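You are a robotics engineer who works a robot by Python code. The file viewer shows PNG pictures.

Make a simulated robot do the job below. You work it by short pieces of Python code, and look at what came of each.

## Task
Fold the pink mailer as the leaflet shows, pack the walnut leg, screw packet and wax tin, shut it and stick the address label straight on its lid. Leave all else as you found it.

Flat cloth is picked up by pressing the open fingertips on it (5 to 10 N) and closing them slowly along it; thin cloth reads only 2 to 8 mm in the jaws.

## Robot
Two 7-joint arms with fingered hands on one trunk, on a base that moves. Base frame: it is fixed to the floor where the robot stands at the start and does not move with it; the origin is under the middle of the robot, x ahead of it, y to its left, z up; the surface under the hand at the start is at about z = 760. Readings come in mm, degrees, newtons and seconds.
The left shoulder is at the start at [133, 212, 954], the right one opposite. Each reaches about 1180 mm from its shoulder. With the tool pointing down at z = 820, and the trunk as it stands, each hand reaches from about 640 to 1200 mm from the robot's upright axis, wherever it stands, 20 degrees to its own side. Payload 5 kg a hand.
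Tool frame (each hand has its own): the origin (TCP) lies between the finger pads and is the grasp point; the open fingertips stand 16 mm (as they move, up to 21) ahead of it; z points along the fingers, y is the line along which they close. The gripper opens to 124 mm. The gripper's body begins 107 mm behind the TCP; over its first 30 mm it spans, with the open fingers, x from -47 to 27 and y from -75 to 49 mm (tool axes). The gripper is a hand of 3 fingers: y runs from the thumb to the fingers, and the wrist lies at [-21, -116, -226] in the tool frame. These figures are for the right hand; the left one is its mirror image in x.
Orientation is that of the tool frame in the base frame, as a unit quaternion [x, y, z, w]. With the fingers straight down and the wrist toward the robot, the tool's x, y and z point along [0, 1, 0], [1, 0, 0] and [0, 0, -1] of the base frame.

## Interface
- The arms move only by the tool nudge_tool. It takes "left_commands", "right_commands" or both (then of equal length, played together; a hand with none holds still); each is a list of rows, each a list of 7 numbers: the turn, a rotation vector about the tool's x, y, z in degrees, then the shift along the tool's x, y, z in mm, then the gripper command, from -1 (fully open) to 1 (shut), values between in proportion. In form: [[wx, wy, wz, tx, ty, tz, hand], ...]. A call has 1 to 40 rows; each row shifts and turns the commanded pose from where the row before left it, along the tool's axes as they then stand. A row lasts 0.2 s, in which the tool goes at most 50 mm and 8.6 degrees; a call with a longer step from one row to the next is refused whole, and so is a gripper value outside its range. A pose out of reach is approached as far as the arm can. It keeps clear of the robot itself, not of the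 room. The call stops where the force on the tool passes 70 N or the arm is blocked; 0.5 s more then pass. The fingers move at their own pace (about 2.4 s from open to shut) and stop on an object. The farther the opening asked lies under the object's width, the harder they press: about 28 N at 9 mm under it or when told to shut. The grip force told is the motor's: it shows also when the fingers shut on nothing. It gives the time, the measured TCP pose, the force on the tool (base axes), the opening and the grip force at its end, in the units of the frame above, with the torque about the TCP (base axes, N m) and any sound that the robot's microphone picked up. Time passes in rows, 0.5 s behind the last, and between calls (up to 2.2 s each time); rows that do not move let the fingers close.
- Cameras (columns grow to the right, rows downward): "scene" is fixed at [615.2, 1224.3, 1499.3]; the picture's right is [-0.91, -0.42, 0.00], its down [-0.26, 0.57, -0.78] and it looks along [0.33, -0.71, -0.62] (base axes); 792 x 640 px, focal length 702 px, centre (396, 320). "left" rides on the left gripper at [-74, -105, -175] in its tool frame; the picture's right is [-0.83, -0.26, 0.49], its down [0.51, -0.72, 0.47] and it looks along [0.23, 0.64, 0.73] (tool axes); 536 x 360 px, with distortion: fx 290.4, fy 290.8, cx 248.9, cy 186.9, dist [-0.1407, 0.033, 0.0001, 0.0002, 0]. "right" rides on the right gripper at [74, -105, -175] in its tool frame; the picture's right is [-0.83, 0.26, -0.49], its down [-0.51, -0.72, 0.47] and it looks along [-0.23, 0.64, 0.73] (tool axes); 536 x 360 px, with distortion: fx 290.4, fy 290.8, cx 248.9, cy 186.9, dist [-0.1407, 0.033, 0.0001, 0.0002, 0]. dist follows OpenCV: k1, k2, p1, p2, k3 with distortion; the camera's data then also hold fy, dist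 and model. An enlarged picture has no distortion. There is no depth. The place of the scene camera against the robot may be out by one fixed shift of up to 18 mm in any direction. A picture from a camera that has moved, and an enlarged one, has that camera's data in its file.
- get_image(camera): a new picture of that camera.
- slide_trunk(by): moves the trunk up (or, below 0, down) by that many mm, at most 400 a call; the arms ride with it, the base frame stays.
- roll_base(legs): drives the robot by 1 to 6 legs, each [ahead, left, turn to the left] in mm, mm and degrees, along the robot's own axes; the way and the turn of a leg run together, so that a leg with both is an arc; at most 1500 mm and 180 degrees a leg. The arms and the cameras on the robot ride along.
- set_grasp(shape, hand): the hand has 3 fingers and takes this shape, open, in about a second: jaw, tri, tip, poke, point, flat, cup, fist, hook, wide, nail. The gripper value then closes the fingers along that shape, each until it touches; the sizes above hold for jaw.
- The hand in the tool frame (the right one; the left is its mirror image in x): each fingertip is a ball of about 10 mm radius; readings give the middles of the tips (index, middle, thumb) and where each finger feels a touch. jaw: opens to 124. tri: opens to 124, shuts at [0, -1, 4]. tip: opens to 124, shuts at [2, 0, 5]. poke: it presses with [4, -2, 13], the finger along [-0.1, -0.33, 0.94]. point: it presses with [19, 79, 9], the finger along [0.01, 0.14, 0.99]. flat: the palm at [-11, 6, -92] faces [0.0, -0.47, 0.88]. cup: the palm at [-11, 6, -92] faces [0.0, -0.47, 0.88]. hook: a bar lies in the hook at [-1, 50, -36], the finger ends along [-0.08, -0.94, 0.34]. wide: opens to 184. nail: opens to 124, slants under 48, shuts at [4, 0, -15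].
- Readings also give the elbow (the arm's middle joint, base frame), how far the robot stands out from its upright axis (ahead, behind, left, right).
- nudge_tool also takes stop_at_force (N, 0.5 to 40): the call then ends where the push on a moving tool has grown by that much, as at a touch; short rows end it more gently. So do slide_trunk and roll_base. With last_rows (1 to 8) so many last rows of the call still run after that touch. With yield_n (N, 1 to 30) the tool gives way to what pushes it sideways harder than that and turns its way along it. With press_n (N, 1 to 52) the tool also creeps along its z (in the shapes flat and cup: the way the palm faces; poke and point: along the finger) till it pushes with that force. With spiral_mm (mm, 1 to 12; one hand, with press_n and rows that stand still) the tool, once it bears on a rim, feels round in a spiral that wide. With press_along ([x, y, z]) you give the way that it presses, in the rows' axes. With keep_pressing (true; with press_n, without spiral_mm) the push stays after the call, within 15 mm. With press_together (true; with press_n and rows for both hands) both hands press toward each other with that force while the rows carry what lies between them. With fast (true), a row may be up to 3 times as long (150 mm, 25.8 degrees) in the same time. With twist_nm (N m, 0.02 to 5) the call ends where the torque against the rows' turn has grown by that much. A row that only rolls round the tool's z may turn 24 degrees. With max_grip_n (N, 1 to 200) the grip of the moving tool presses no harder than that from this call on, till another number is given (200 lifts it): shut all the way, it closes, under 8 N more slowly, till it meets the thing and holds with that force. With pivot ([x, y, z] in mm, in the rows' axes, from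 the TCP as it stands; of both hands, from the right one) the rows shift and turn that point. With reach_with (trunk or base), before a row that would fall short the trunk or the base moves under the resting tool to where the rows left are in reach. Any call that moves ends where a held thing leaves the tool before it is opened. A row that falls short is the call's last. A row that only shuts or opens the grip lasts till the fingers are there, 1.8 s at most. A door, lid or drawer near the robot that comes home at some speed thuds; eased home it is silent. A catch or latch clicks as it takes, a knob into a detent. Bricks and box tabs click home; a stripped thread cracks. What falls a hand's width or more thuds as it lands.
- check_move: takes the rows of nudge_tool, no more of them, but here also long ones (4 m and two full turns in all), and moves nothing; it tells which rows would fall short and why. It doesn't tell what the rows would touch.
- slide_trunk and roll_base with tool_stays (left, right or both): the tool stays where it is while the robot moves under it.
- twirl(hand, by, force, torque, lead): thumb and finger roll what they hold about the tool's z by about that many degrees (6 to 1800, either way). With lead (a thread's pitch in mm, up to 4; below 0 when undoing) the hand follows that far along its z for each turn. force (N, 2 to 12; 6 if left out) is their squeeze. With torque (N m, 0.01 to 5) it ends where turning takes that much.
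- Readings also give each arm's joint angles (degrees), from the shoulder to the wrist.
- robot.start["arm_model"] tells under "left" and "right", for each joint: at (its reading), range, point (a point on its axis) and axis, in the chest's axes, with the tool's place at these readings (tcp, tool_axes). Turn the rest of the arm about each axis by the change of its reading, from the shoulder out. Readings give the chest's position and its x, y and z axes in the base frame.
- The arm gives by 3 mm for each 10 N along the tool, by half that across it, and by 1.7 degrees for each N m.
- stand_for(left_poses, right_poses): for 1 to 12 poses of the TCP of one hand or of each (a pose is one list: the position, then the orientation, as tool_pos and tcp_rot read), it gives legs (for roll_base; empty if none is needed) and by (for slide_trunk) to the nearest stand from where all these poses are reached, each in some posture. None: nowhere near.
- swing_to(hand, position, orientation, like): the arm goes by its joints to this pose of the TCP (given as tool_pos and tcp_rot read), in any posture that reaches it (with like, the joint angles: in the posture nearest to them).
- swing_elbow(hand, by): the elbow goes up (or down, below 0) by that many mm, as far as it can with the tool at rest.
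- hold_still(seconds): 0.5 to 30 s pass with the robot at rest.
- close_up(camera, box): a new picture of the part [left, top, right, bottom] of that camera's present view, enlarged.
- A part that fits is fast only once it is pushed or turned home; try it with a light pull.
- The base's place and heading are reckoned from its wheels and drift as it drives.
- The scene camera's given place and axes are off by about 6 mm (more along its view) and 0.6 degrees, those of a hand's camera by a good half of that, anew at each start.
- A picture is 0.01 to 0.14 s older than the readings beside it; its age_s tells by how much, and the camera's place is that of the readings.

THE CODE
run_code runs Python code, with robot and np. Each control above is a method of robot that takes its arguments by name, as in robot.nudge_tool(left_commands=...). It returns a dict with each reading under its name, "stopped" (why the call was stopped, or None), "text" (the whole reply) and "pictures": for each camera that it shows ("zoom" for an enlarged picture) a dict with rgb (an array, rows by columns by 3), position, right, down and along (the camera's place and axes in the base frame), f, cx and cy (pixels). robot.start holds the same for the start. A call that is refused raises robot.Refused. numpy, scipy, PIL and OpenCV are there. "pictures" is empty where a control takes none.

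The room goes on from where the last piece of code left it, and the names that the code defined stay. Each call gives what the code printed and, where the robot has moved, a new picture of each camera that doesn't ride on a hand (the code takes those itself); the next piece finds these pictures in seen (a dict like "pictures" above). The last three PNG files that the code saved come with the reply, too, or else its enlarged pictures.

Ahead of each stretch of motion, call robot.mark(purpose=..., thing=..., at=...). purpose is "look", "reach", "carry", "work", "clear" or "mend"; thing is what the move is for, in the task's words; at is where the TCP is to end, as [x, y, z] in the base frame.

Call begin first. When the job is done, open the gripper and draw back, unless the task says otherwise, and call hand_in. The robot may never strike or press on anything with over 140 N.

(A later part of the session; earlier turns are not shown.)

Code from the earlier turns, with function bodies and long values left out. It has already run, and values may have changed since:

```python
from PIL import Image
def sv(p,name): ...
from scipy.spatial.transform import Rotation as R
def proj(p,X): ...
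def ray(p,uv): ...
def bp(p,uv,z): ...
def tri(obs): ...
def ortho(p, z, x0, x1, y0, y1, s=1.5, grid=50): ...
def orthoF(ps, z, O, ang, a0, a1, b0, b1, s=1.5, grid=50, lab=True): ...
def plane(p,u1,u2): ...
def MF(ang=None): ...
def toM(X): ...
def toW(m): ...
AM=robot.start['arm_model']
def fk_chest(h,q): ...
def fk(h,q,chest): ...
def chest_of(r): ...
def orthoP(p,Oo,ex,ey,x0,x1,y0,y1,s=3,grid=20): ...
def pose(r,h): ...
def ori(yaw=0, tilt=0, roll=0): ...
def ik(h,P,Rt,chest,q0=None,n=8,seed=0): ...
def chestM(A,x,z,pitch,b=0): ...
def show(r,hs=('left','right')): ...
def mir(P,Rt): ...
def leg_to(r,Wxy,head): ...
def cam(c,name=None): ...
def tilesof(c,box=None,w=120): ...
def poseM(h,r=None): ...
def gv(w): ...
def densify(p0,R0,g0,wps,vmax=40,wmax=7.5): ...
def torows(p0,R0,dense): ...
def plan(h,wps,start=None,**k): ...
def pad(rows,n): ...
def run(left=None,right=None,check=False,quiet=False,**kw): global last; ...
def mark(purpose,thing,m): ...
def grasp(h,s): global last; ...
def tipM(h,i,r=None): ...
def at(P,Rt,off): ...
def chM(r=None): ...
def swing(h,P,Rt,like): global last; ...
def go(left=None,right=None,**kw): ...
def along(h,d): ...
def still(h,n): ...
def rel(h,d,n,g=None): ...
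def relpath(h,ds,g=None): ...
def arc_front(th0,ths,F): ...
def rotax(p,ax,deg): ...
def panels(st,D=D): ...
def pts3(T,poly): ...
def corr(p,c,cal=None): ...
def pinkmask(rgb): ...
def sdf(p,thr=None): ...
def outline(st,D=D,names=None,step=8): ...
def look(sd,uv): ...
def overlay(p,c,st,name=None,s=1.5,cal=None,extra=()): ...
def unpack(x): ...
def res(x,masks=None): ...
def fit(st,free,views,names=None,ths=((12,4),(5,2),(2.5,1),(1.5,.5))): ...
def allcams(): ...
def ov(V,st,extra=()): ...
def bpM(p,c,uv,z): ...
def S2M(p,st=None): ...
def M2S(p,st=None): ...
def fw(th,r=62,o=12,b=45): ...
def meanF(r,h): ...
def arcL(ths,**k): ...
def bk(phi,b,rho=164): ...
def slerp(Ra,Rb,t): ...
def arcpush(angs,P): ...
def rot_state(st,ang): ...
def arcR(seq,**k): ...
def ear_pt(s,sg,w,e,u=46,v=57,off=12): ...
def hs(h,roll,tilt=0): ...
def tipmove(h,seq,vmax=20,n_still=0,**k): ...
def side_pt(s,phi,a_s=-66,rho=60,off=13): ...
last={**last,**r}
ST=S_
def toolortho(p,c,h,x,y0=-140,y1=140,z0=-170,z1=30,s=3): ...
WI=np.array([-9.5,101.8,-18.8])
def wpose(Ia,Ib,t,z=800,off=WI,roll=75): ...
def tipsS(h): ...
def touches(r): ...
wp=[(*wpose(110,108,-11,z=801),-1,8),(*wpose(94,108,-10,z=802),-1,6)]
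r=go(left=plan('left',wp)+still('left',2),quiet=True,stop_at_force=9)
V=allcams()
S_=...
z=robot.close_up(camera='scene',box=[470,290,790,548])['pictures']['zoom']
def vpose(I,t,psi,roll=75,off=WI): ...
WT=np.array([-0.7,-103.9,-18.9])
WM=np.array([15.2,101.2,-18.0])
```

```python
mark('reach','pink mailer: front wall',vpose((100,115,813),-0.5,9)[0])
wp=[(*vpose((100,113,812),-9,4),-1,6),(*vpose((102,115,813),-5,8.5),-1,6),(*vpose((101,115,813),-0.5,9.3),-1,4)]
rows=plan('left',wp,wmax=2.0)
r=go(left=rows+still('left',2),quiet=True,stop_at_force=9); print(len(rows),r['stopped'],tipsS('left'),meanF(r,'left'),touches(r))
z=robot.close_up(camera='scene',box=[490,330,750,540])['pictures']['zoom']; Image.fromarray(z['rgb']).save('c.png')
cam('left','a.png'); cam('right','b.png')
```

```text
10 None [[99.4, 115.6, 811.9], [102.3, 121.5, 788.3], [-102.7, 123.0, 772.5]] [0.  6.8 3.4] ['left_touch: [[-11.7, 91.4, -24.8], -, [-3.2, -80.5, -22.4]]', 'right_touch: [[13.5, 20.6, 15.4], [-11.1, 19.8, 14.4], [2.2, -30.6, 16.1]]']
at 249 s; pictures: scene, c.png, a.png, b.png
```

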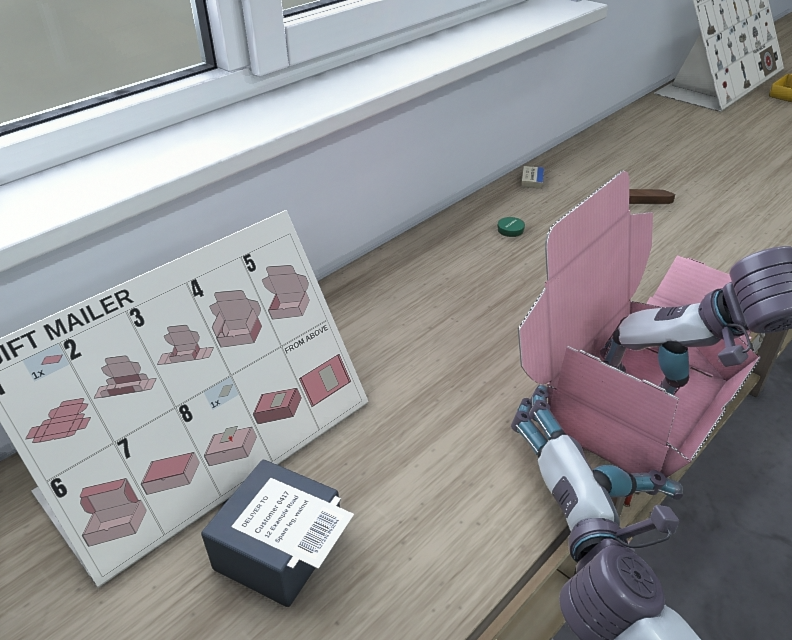

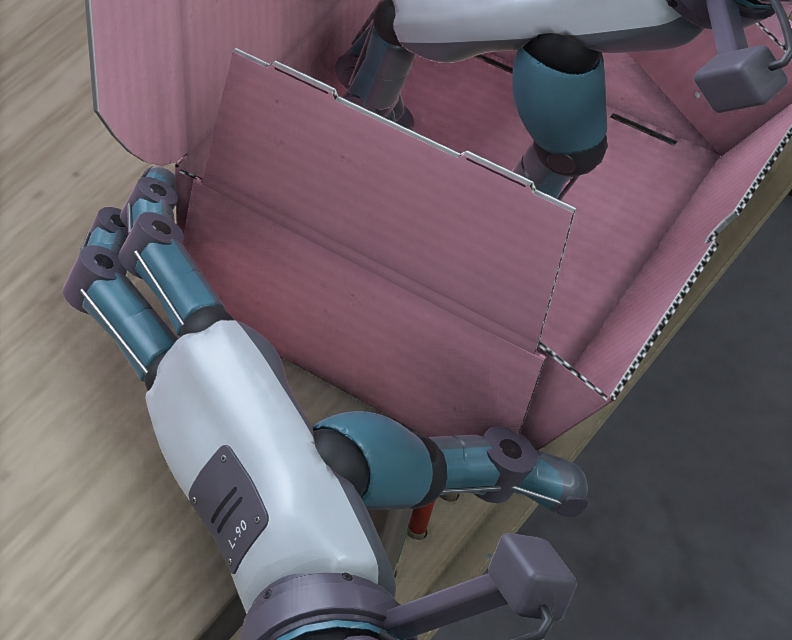

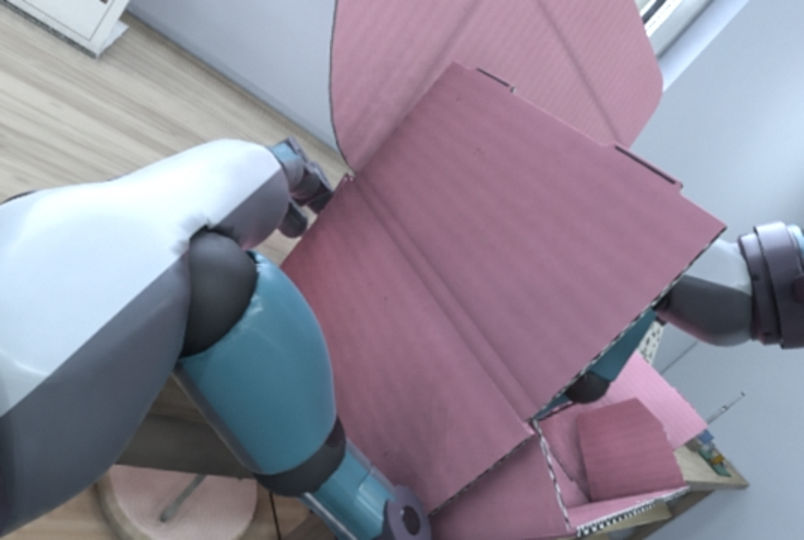

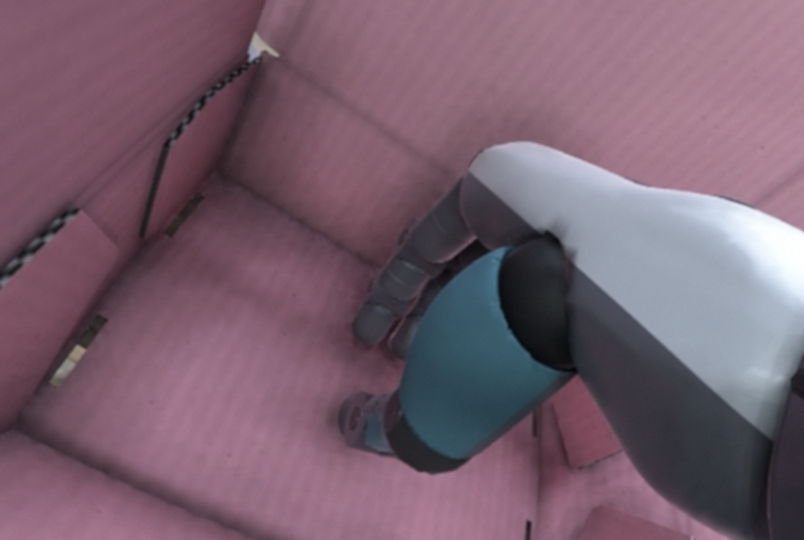

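```python
mark('mend','pink mailer: left end',vpose((126,113,813),-10,0,78)[0])
seq=[((104,117,813),-7,6,75,8),((119,120,813),-10,2,75,12),((116,170,816),-9,0,74,25),((100,216,835),-6,0,70,30),((98,220,912),-6,0,66,30),((102,196,905),-7,0,66,22),((112,186,850),-9,0,72,22),((124,172,818),-10,0,77,18),((126,113,813),-10,0,78,16)]
wp=[(*vpose(I,t,ps,ro),-1,v) for I,t,ps,ro,v in seq]
rows=plan('left',wp[:5],wmax=4)
r=go(left=rows,quiet=True); print(len(rows),r['stopped'],tipsS('left'),meanF(r,'left'),touches(r))
V=allcams(); S_=fit({**ST,'oL':45,'k':63},['a','b','yaw','f','k','oL','oR'],V,ths=((20,8),(12,4),(5,2),(2.5,1),(1.5,.5))); ov(V,S_)
```

```text
11 None [[95.7, 216.3, 914.3], [94.8, 225.9, 891.7], [-109.4, 238.3, 912.8]] [0.5 0.6 0.7] ['right_touch: [[13.4, 21.1, 15.3], [-12.2, 19.8, 14.8], [2.7, -30.3, 16.2]]']
fit {'a': -154.2, 'b': -2.1, 'yaw': 4.7, 'f': 68.7, 'k': 75.3, 'oL': 51.3, 'oR': 40.3} n 185 sd 0.67
at 252 s; pictures: scene, a.png, b.png, c.png
```

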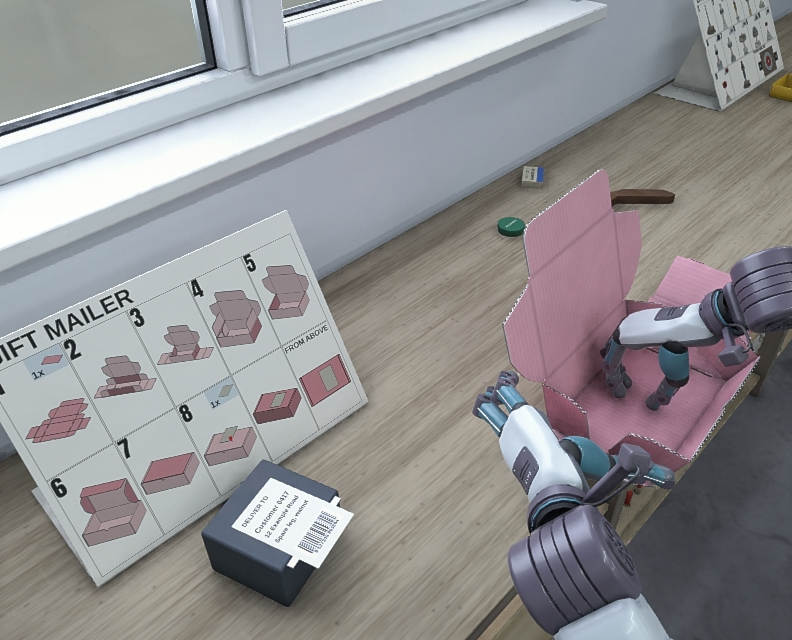

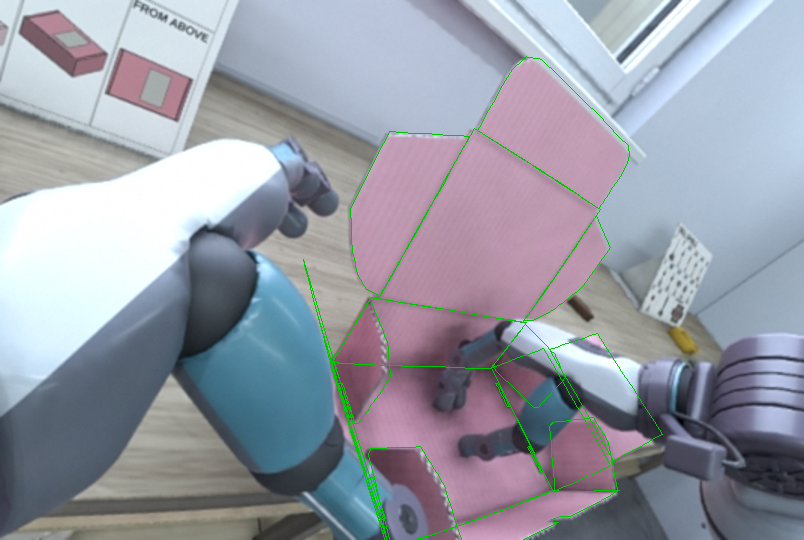

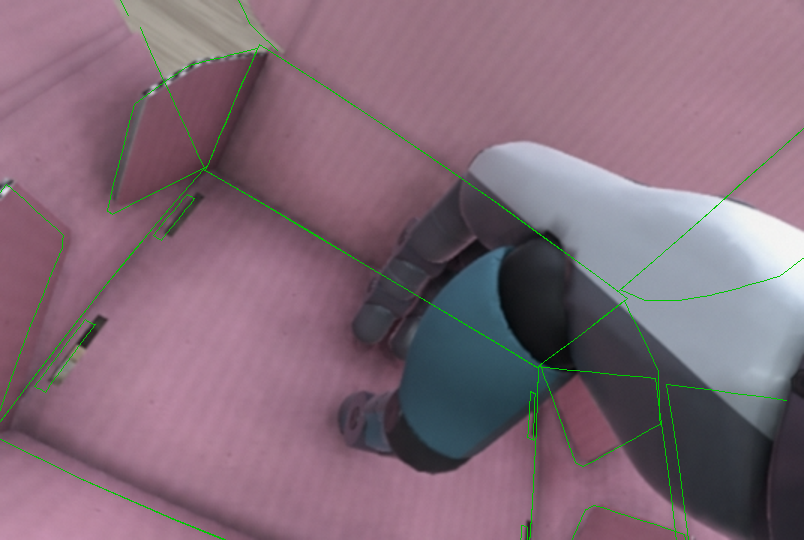

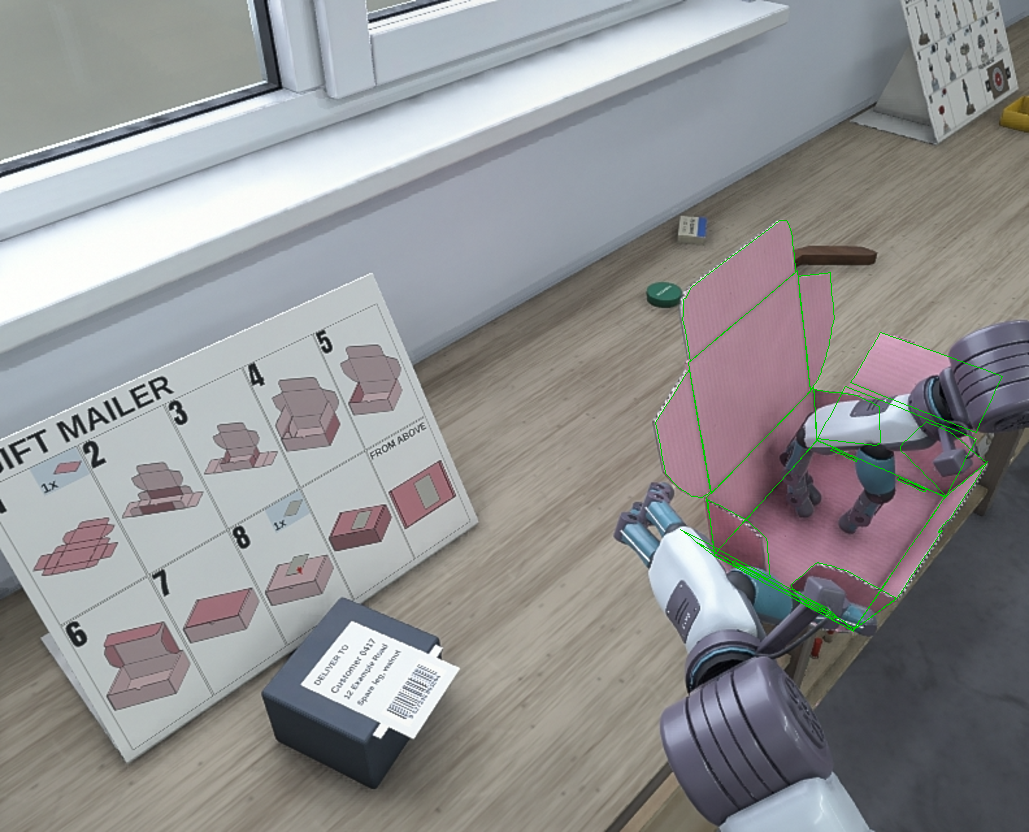

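```python
ST=S_
for dt in (3,8):
    r=robot.hold_still(seconds=dt); last={**last,**r}
    V=allcams(); S_=fit(ST,['a','b','yaw','f','k','lid','oL','oR'],V,ths=((12,4),(5,2),(2.5,1),(1.5,.5)))
S_=fit(S_,['dL','dR','t','ekL','ekR'],V,ths=((8,3),(5,2),(2.5,1),(1.5,.5)))
ov(V,S_)
```

```text
fit {'a': -155.6, 'b': -1.7, 'yaw': 4.9, 'f': 69.8, 'k': 73.5, 'lid': -0.3, 'oL': 52.0, 'oR': 41.5} n 179 sd 0.69
fit {'a': -154.3, 'b': -1.1, 'yaw': 4.7, 'f': 68.9, 'k': 74.3, 'lid': -0.9, 'oL': 51.1, 'oR': 41.5} n 171 sd 0.66
fit {'dL': 0.6, 'dR': 4.5, 't': -0.3, 'ekL': 81.4, 'ekR': 81.9} n 186 sd 0.74
at 263 s; pictures: scene, a.png, b.png, c.png
```

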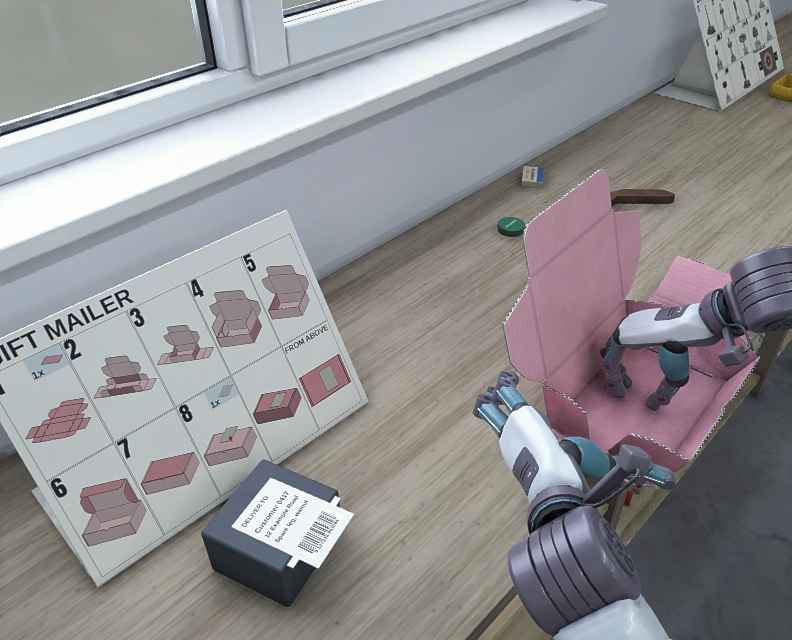

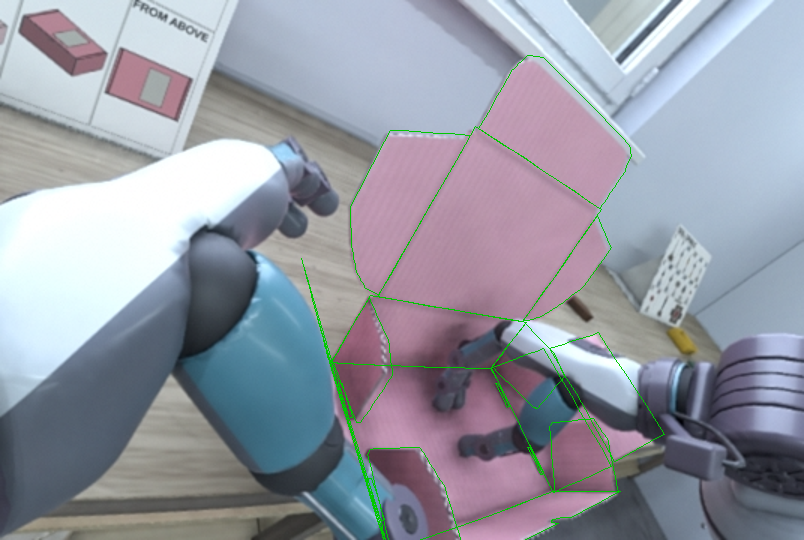

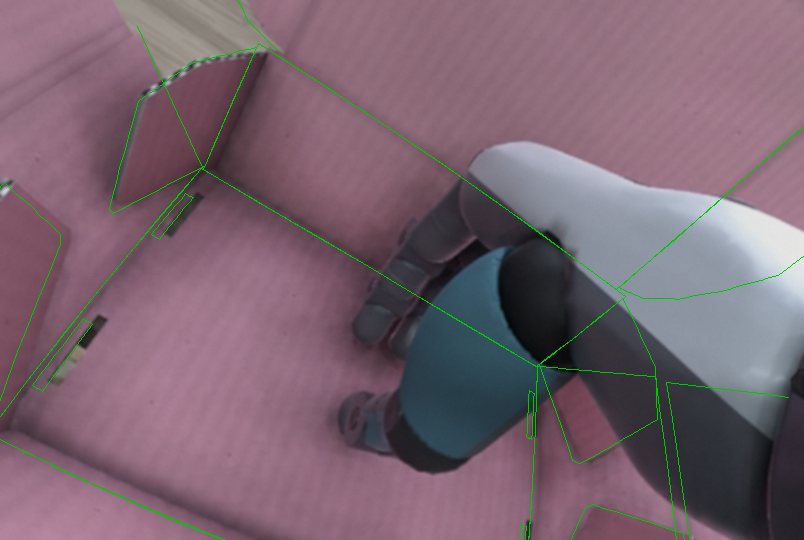

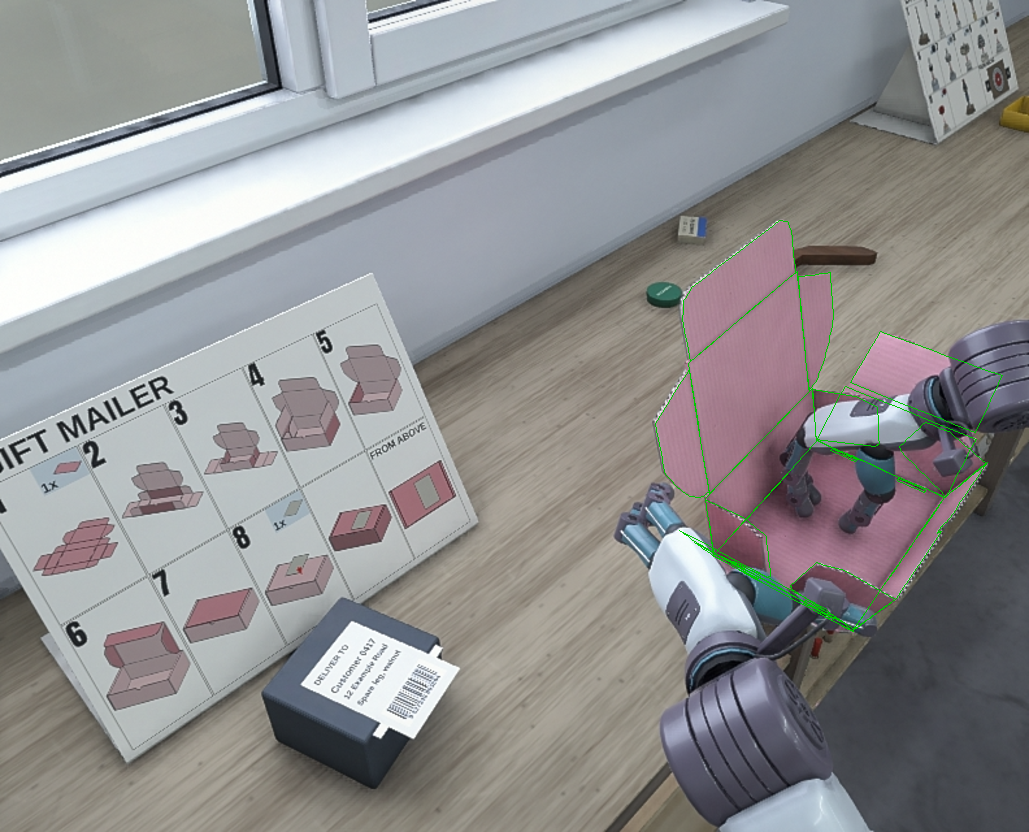

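```python
ST.update(a=-153.8,b=-2.8,yaw=4.5,k=74.5,f=69,oL=51,oR=41.5,lid=-0.6,dR=4.5,ekL=81,ekR=82)
seq=[((100,199,912),-7,0,66,22),((104,187,850),-9,0,72,20),((112,165,817),-10,0,77,16),((113,113,813),-10,1,79,16),((94,112,813),-9,2,80,7),((93,112,813),-3,3,80,6)]
mark('reach','pink mailer: left end',vpose(*seq[-1][:4])[0])
wp=[(*vpose(I,t,ps,ro),-1,v) for I,t,ps,ro,v in seq]
rows=plan('left',wp[:4],wmax=4)
r=go(left=rows,quiet=True); print(len(rows),r['stopped'],tipsS('left'),meanF(r,'left'),touches(r))
assert np.linalg.norm(meanF(r,'left'))<5
rows=plan('left',wp[4:],wmax=2)
r=go(left=rows+still('left',2),quiet=True,stop_at_force=7); print(len(rows),r['stopped'],tipsS('left'),meanF(r,'left'),touches(r))
V=allcams(); S_=fit({**ST,'oL':8,'k':88},['a','b','yaw','f','k','oL','oR'],V,ths=((12,4),(5,2),(2.5,1),(1.5,.5))); ov(V,S_)
z=robot.close_up(camera='scene',box=[490,330,750,540])['pictures']['zoom']; Image.fromarray(z['rgb']).save('c.png')
```

```text
12 None [[114.6, 112.4, 811.5], [114.1, 116.8, 787.4], [-87.9, 151.6, 805.2]] [ 0.6  0.5 -0.2] ['right_touch: [[13.4, 22.4, 16.5], [-11.3, 21.5, 16.4], [0.0, -28.5, 16.3]]']
7 None [[93.8, 115.2, 811.9], [94.1, 116.9, 788.5], [-111.9, 127.8, 795.0]] [3.  0.9 2. ] ['left_touch: [[-9.6, 94.4, -19.0], -, -]', 'right_touch: [[13.7, 22.8, 16.3], [-11.3, 19.4, 16.1], [1.6, -28.9, 16.3]]']
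fit {'a': -151.4, 'b': -3.9, 'yaw': 3.9, 'f': 68.2, 'k': 90.5, 'oL': 0.6, 'oR': 40.4} n 198 sd 0.69
at 268 s; pictures: scene, a.png, b.png, c.png
```

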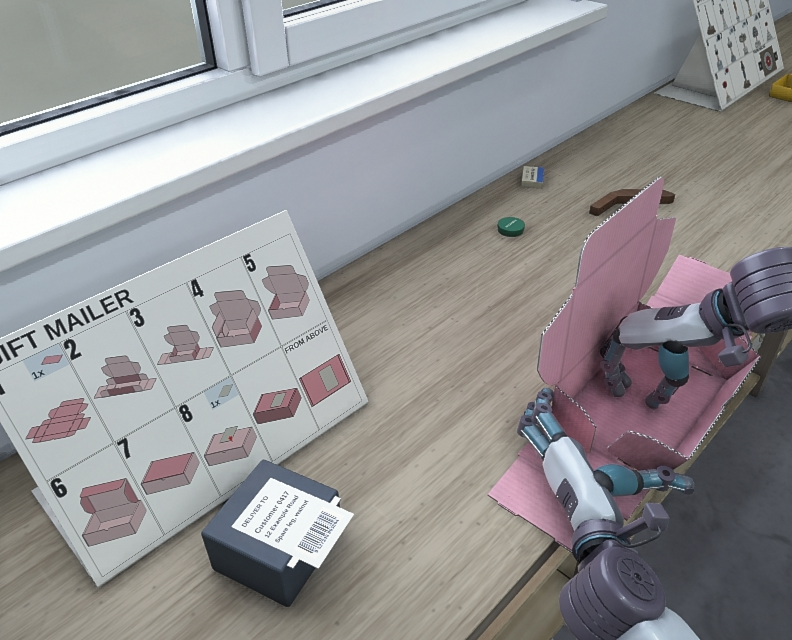

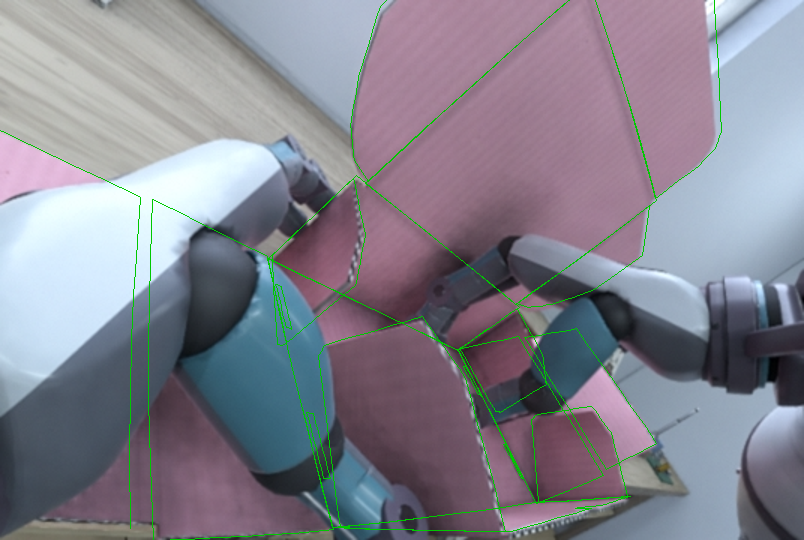

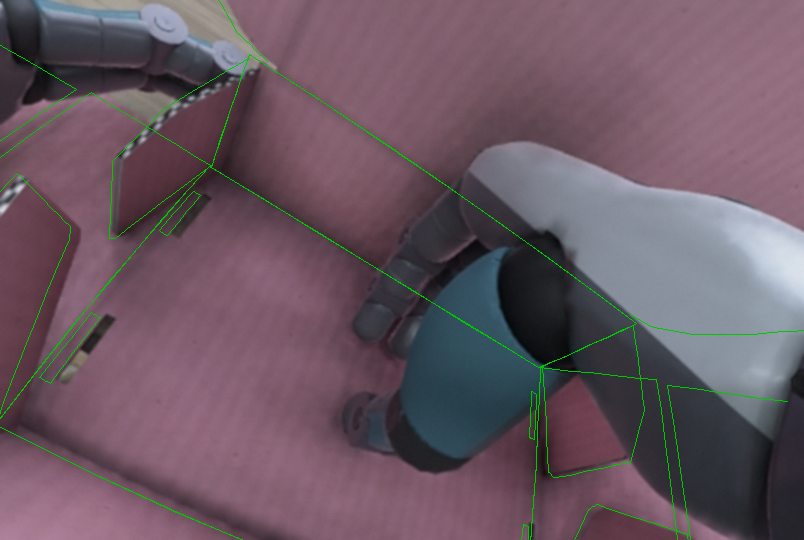

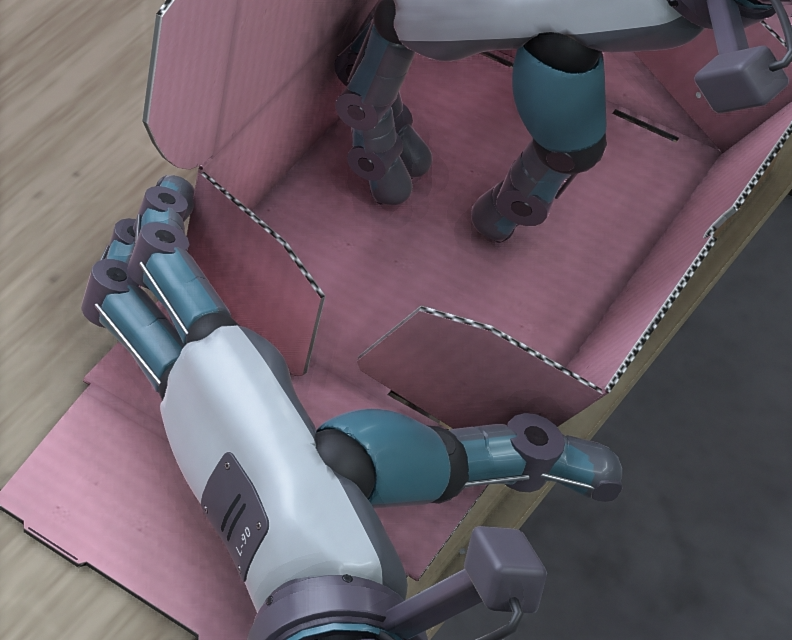

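```python
print(last['text'])
P,Rt=poseM('left'); Qs=R.from_euler('z',ST['yaw'],degrees=True).as_matrix()
print('TCP S',M2S(P).round(1)); print((Qs.T@Rt).round(3))
print('F S',(Qs.T@meanF(last,'left')).round(2),'T S',(Qs.T@(np.array(last['left_ft_torque'])@MF())).round(3))
for nm,o in dict(flange=(21,-85,-160),wrist=(21,-116,-226),palm=(10,10,-100)).items(): print(nm,M2S(P+Rt@np.array(o)).round(0))
z=robot.close_up(camera='right',box=[0,0,240,160])['pictures']['zoom']; Image.fromarray(z['rgb']).save('a.png')
z=robot.close_up(camera='scene',box=[470,400,730,610])['pictures']['zoom']; Image.fromarray(z['rgb']).save('b.png')
overlay(V[2][0],'scene',S_,s=3).crop((1400,800,2376,1750)).save('c.png')
```

```text
time: 268.1
left_tool_pos: [617.5, 515.3, 796.2]
left_tcp_rot: [0.631, 0.434, -0.515, 0.385]
left_ft_force: [2.3, -0.2, 1.2]
left_mean force: [3.15, -0.23, 2.05]
left_ft_torque: [0.11, -0.02, 0.09]
left_gripper_width: 183.9
left_grip_force: 0.1
left_shape: wide
left_fingertips: [[-8.4, 102.6, -20.0], [14.9, 101.9, -17.6], [0.6, -104.0, -19.9]]
left_touch: [[-9.6, 94.4, -19.0], -, -]
left_joint angles: [35.4, 19.7, -4.2, 103.5, 85.8, -46.8, 20.3]
left_elbow: [196.0, 968.0, 727.3]
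right_tool_pos: [608.6, 410.0, 779.2]
right_tcp_rot: [0.803, 0.596, 0.004, -0.001]
right_ft_force: [-2.0, -0.9, 25.5]
right_mean force: [-2.42, -1.44, 25.23]
right_still pressing with: 25
right_ft_torque: [0.12, 0.21, 0.14]
right_gripper_width: 29.8
right_grip_force: 0.6
right_shape: jaw
right_fingertips: [[7.9, 22.3, 3.9], [-16.5, 23.7, 4.6], [-2.5, -25.3, 2.8]]
right_touch: [[13.7, 22.8, 16.3], [-11.3, 19.4, 16.1], [1.6, -28.9, 16.3]]
right_joint angles: [77.5, 28.1, -57.5, 109.7, 23.8, -87.7, 56.1]
right_elbow: [163.3, 146.6, 883.9]
left joints allow a turn about the tool's z of: [180.0, -160.0]
trunk travel left (down, up): [-368.0, 195.0]
robot x, y, heading: [-77.4, 674.3, -20.7]
stands out: [824.0, 282.0, 449.0, 500.0]
chest position: [-13.8, 653.7, 1184.8]
chest axes: [[0.7972, -0.3032, -0.522], [0.3556, 0.9346, 0.0002], [0.4879, -0.1858, 0.8529]]
TCP S [ -9.1 102.5 796.2]
[[ 0.048  0.998 -0.046]
 [ 0.171 -0.054 -0.984]
 [-0.984  0.039 -0.173]]
F S [3.06 0.66 2.  ] T S [0.111 0.011 0.09 ]
flange [-85. 268. 800.]
wrist [-113.  335.  810.]
palm [  6. 202. 804.]
at 268 s; pictures: a.png, b.png, c.png
```

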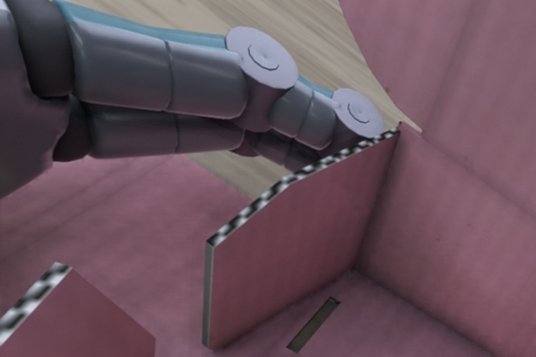

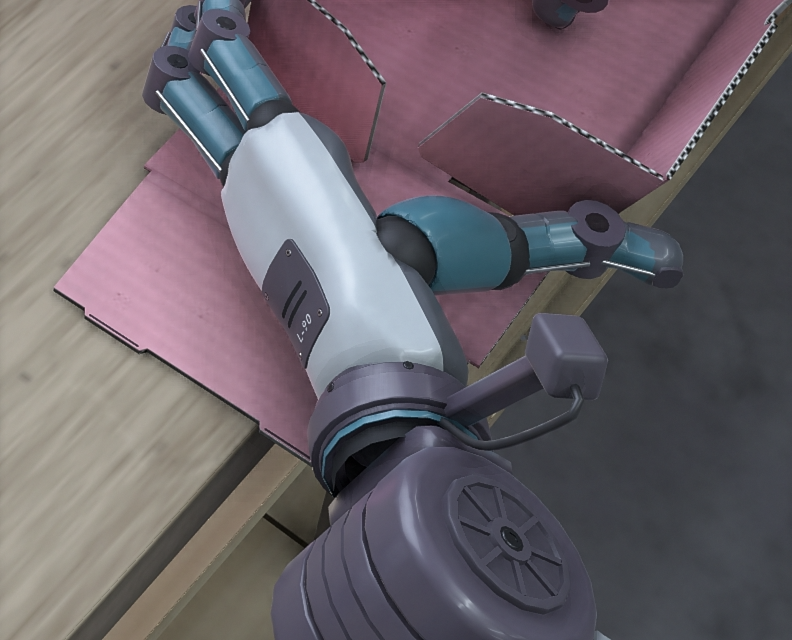

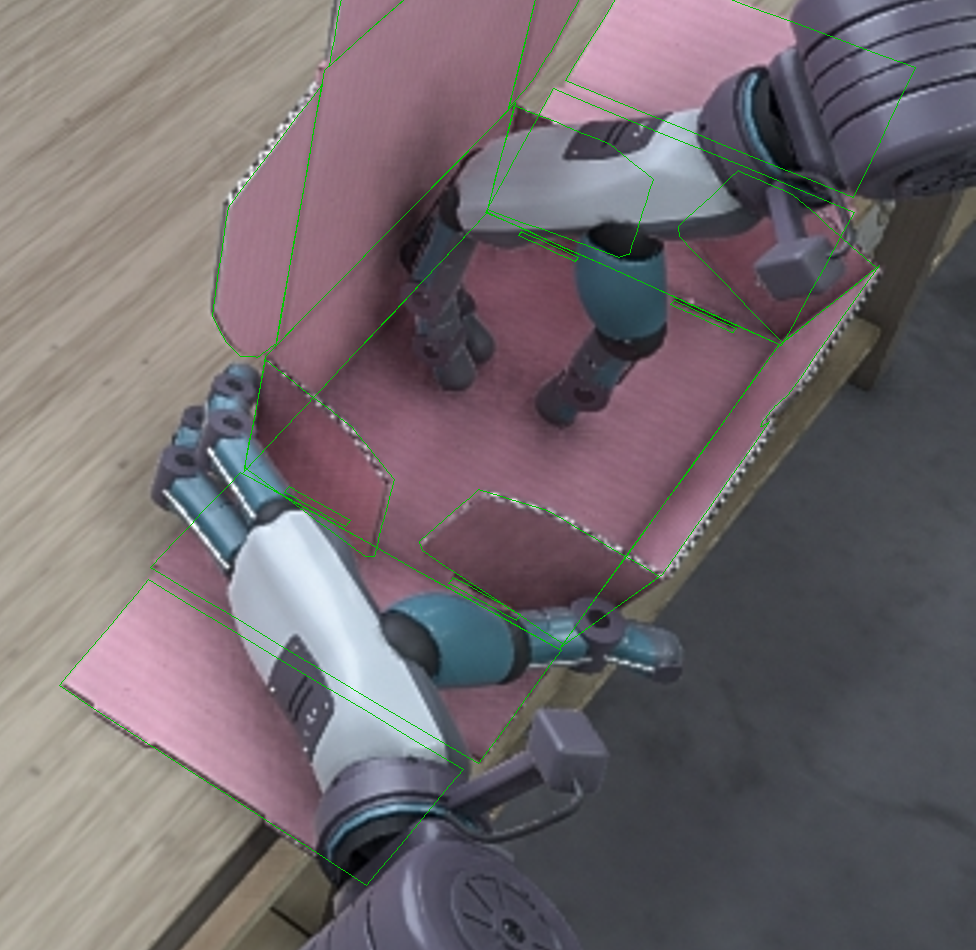

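```python
gw=lambda w: 1-2*w/184.
mark('work','pink mailer: front wall',vpose((93,112,813),-2,1,80)[0])
off2=np.array([-9.5,95.8,-16.0])
wp=[(*vpose((93,112,813),-2.2,3,80),-1,3),(*vpose((93,112,813),-2.2,0.5,80,off2),gw(172),1.5)]
rows=plan('left',wp,wmax=0.5)
r=go(left=rows+[[0,0,0,0,0,0,gw(172)]]*2,quiet=True,stop_at_force=8,max_grip_n=8); print(len(rows),r['stopped'],tipsS('left'),meanF(r,'left'),touches(r),r['left_fingertips'],r['left_gripper_width'],r['left_grip_force'])
V=allcams(); S_=fit({**ST,'oL':4,'k':89,'f':84},['a','b','yaw','f','k','oL','oR'],V,ths=((12,4),(5,2),(2.5,1),(1.5,.5))); ov(V,S_)
z=robot.close_up(camera='scene',box=[490,330,750,540])['pictures']['zoom']; Image.fromarray(z['rgb']).save('c.png')
```

```text
9 None [[93.1, 112.0, 810.9], [94.9, 116.1, 788.4], [-95.6, 119.6, 801.9]] [ 1.3  3.2 -1.1] ['left_touch: [[-9.7, 87.8, -17.3], [14.9, 86.9, -12.7], [0.1, -78.5, -13.9]]', 'right_touch: [[13.1, 22.8, 16.3], [-11.5, 20.2, 16.1], [1.2, -28.9, 16.0]]'] [[-7.7, 94.9, -13.9], [15.2, 96.5, -14.1], [0.7, -94.0, -14.3]] 174.5 8.3
fit {'a': -152.1, 'b': -4.8, 'yaw': 3.9, 'f': 82.9, 'k': 90.3, 'oL': 3.1, 'oR': 40.1} n 188 sd 0.72
at 271 s; pictures: scene, a.png, b.png, c.png
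```

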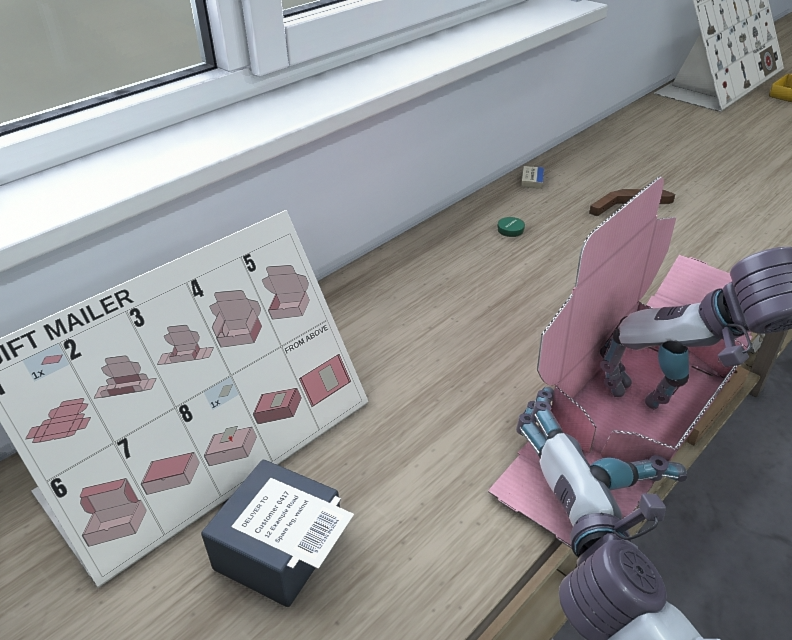

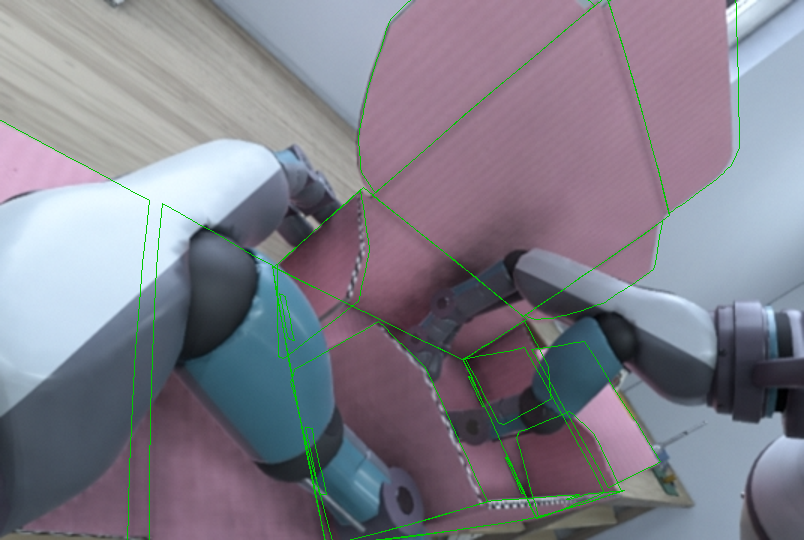

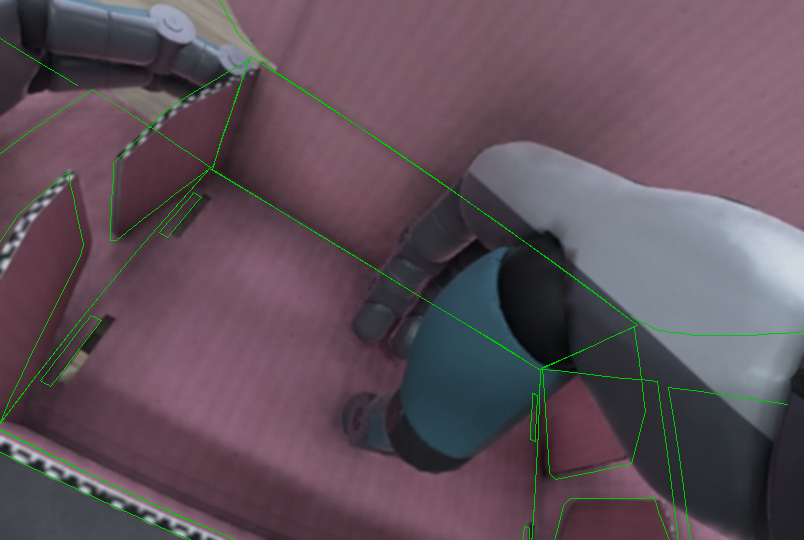

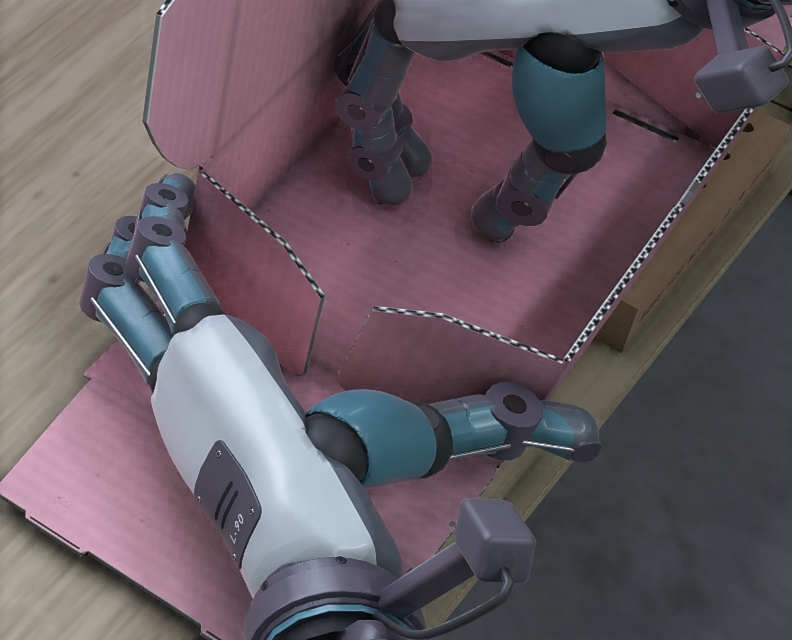

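```python
z=robot.close_up(camera='left',box=[270,170,536,360])['pictures']['zoom']
S2=fit({**S_,'efL':80},['efL','efR','ekL','ekR','f'],V,ths=((8,3),(5,2),(2.5,1),(1.5,.5)))
Image.fromarray(z['rgb']).save('a.png')
z2=robot.close_up(camera='right',box=[300,200,536,360])['pictures']['zoom']; Image.fromarray(z2['rgb']).save('b.png')
z3=robot.close_up(camera='scene',box=[580,160,790,400])['pictures']['zoom']; overlay(z3,'scene',S2,'c.png',s=1.2)
def jaw_off(w): return np.array([0,w/2+9.5,4.])
def roll_tip(th,rho=52,off=13.0,phi=90):
    # (inward distance from the side hinge, height above it)
    t=np.radians(th); c=np.array([0,77.])+6.7*np.array([np.sin(t/2),np.cos(t/2)])
    p=c+rho*np.array([np.sin(t),np.cos(t)])+off*np.array([-np.cos(t),np.sin(t)])
    g=np.radians(90-phi); return np.array([p[0]*np.cos(g)-p[1]*np.sin(g),p[0]*np.sin(g)+p[1]*np.cos(g)])
def rpose(s,xy,tau,w,a_s=0,st=None):
    st=st or ST; Rt=ori(st['yaw']-90*s,tau,0)
    return at(S2M((a_s,s*(124.6-xy[0]),761.5+xy[1]),st),Rt,jaw_off(w)),Rt,gv(w)
def edge(phi): return np.array([-158*np.cos(np.radians(phi)),158*np.sin(np.radians(phi))])
ch=chM(); q=np.array(last['right_joint angles'])
for nm,ps in [('mid',(S2M((-5,-150,930)),ori(50,10,0),0)),('start',rpose(-1,edge(40)+[-20,-18],35,70)),('90',rpose(-1,roll_tip(0),35,70)),('t90',rpose(-1,roll_tip(90),22,60)),('t180',rpose(-1,roll_tip(180),0,10))]:
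    b=ik('right',ps[0],ps[1],ch,q,n=4); print(nm,ps[0].round(),[(round(m),x.round().tolist()) for m,x in b[:3]])
    if b: q=min(b,key=lambda t:np.abs(t[1]-q).sum())[1]
print(AM['right']['range'])
```

```text
fit {'efL': 80.0, 'efR': 78.9, 'ekL': 80.3, 'ekR': 86.9, 'f': 82.9} n 183 sd 0.71
mid [-147. -153.  930.] [(32, [88.0, 55.0, -52.0, 112.0, 77.0, -58.0, -2.0]), (2, [68.0, 36.0, -20.0, 112.0, -115.0, 81.0, 170.0]), (0, [160.0, 46.0, -147.0, 112.0, -64.0, 10.0, 169.0])]
start [-130. -306.  823.] [(35, [94.0, 54.0, -74.0, 66.0, -29.0, 80.0, 80.0]), (34, [91.0, 54.0, -68.0, 66.0, -32.0, 81.0, 82.0]), (27, [81.0, 50.0, -49.0, 67.0, 137.0, -86.0, -92.0])]
90 [-140. -179.  875.] [(48, [95.0, 53.0, -71.0, 82.0, -32.0, 67.0, 92.0]), (47, [93.0, 52.0, -68.0, 82.0, -35.0, 68.0, 93.0]), (35, [75.0, 43.0, -36.0, 82.0, 124.0, -80.0, -75.0])]
t90 [-145. -108.  845.] [(56, [99.0, 49.0, -76.0, 88.0, -49.0, 59.0, 105.0]), (54, [97.0, 48.0, -73.0, 88.0, -51.0, 61.0, 106.0]), (40, [79.0, 40.0, -44.0, 88.0, 110.0, -75.0, -65.0])]
t180 [-144. -122.  790.] [(50, [99.0, 45.0, -77.0, 90.0, -75.0, 65.0, 122.0]), (49, [99.0, 44.0, -76.0, 90.0, -75.0, 66.0, 122.0]), (43, [91.0, 42.0, -64.0, 90.0, 98.0, -72.0, -56.0])]
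[[-66.0, 170.0], [-23.0, 147.0], [-147.0, 147.0], [2.0, 144.0], [-164.0, 164.0], [-115.0, 115.0], [-172.0, 172.0]]
at 271 s; pictures: a.png, b.png, c.png
```

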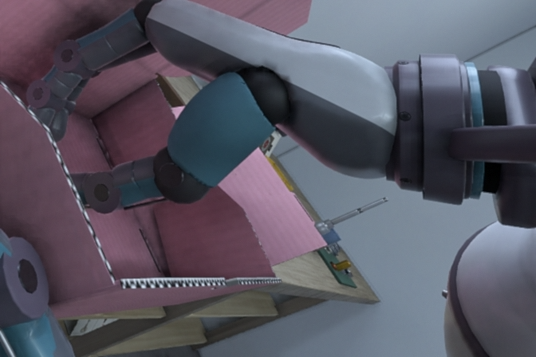

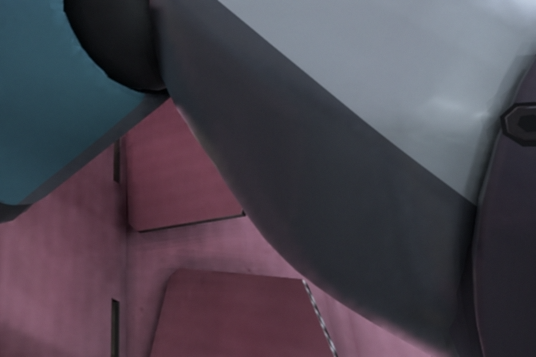

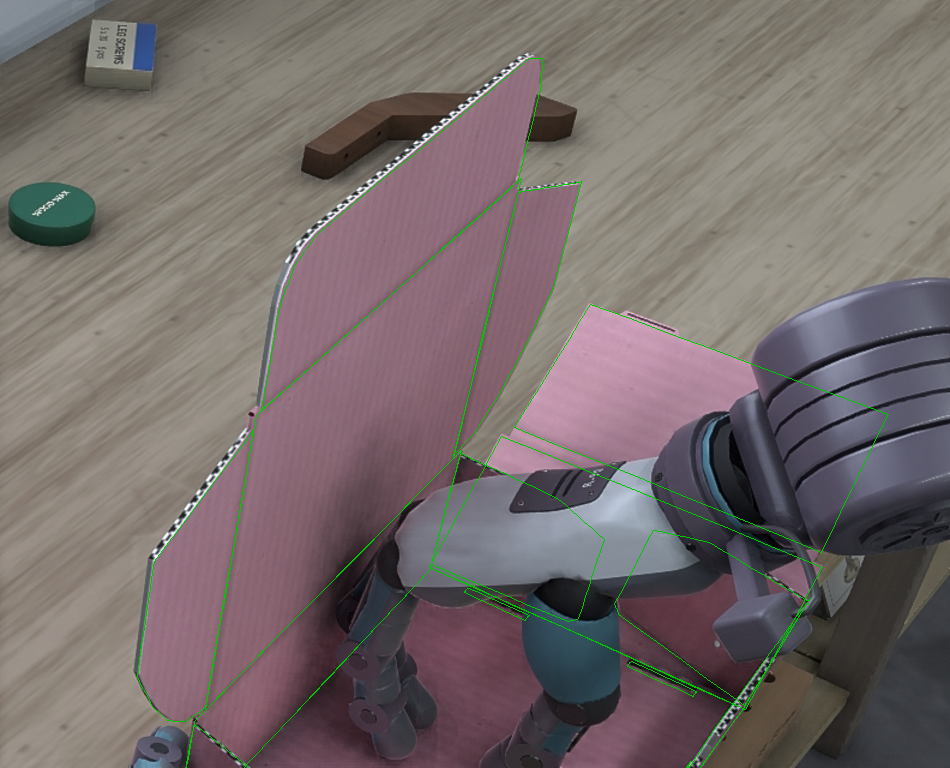

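```python
ST=S2
Qs=R.from_euler('z',ST['yaw'],degrees=True).as_matrix()
mark('work','pink mailer: front wall',poseM('left')[0]+Qs@np.array([3.5,1.2,0]))
r=go(left=rel('left',Qs@np.array([3.5,1.2,0]),3)+still('left',3),quiet=True); print(r['stopped'],tipsS('left'),meanF(r,'left'),touches(r),r['left_fingertips'],r['left_gripper_width'],r['left_grip_force'])
V=allcams(); S_=fit({**ST,'k':87,'f':87},['a','b','yaw','f','k','oL','oR','efR'],V,ths=((8,3),(5,2),(2.5,1),(1.5,.5))); ov(V,S_)
```

```text
None [[93.2, 113.5, 810.4], [93.9, 116.3, 787.6], [-95.5, 119.3, 799.8]] [-0.7  2.  -0.6] ['left_touch: [[-8.8, 85.1, -16.3], -, [-1.4, -78.9, -13.1]]', 'right_touch: [[13.4, 22.7, 16.2], [-10.8, 19.7, 16.4], [1.1, -29.0, 16.3]]'] [[-8.7, 94.5, -13.2], [14.3, 95.0, -12.0], [1.5, -94.4, -12.9]] 171.6 1.8
fit {'a': -151.1, 'b': -4.1, 'yaw': 3.8, 'f': 85.6, 'k': 89.5, 'oL': 2.7, 'oR': 39.2, 'efR': 74.7} n 183 sd 0.8
at 272 s; pictures: scene, a.png, b.png, c.png
```

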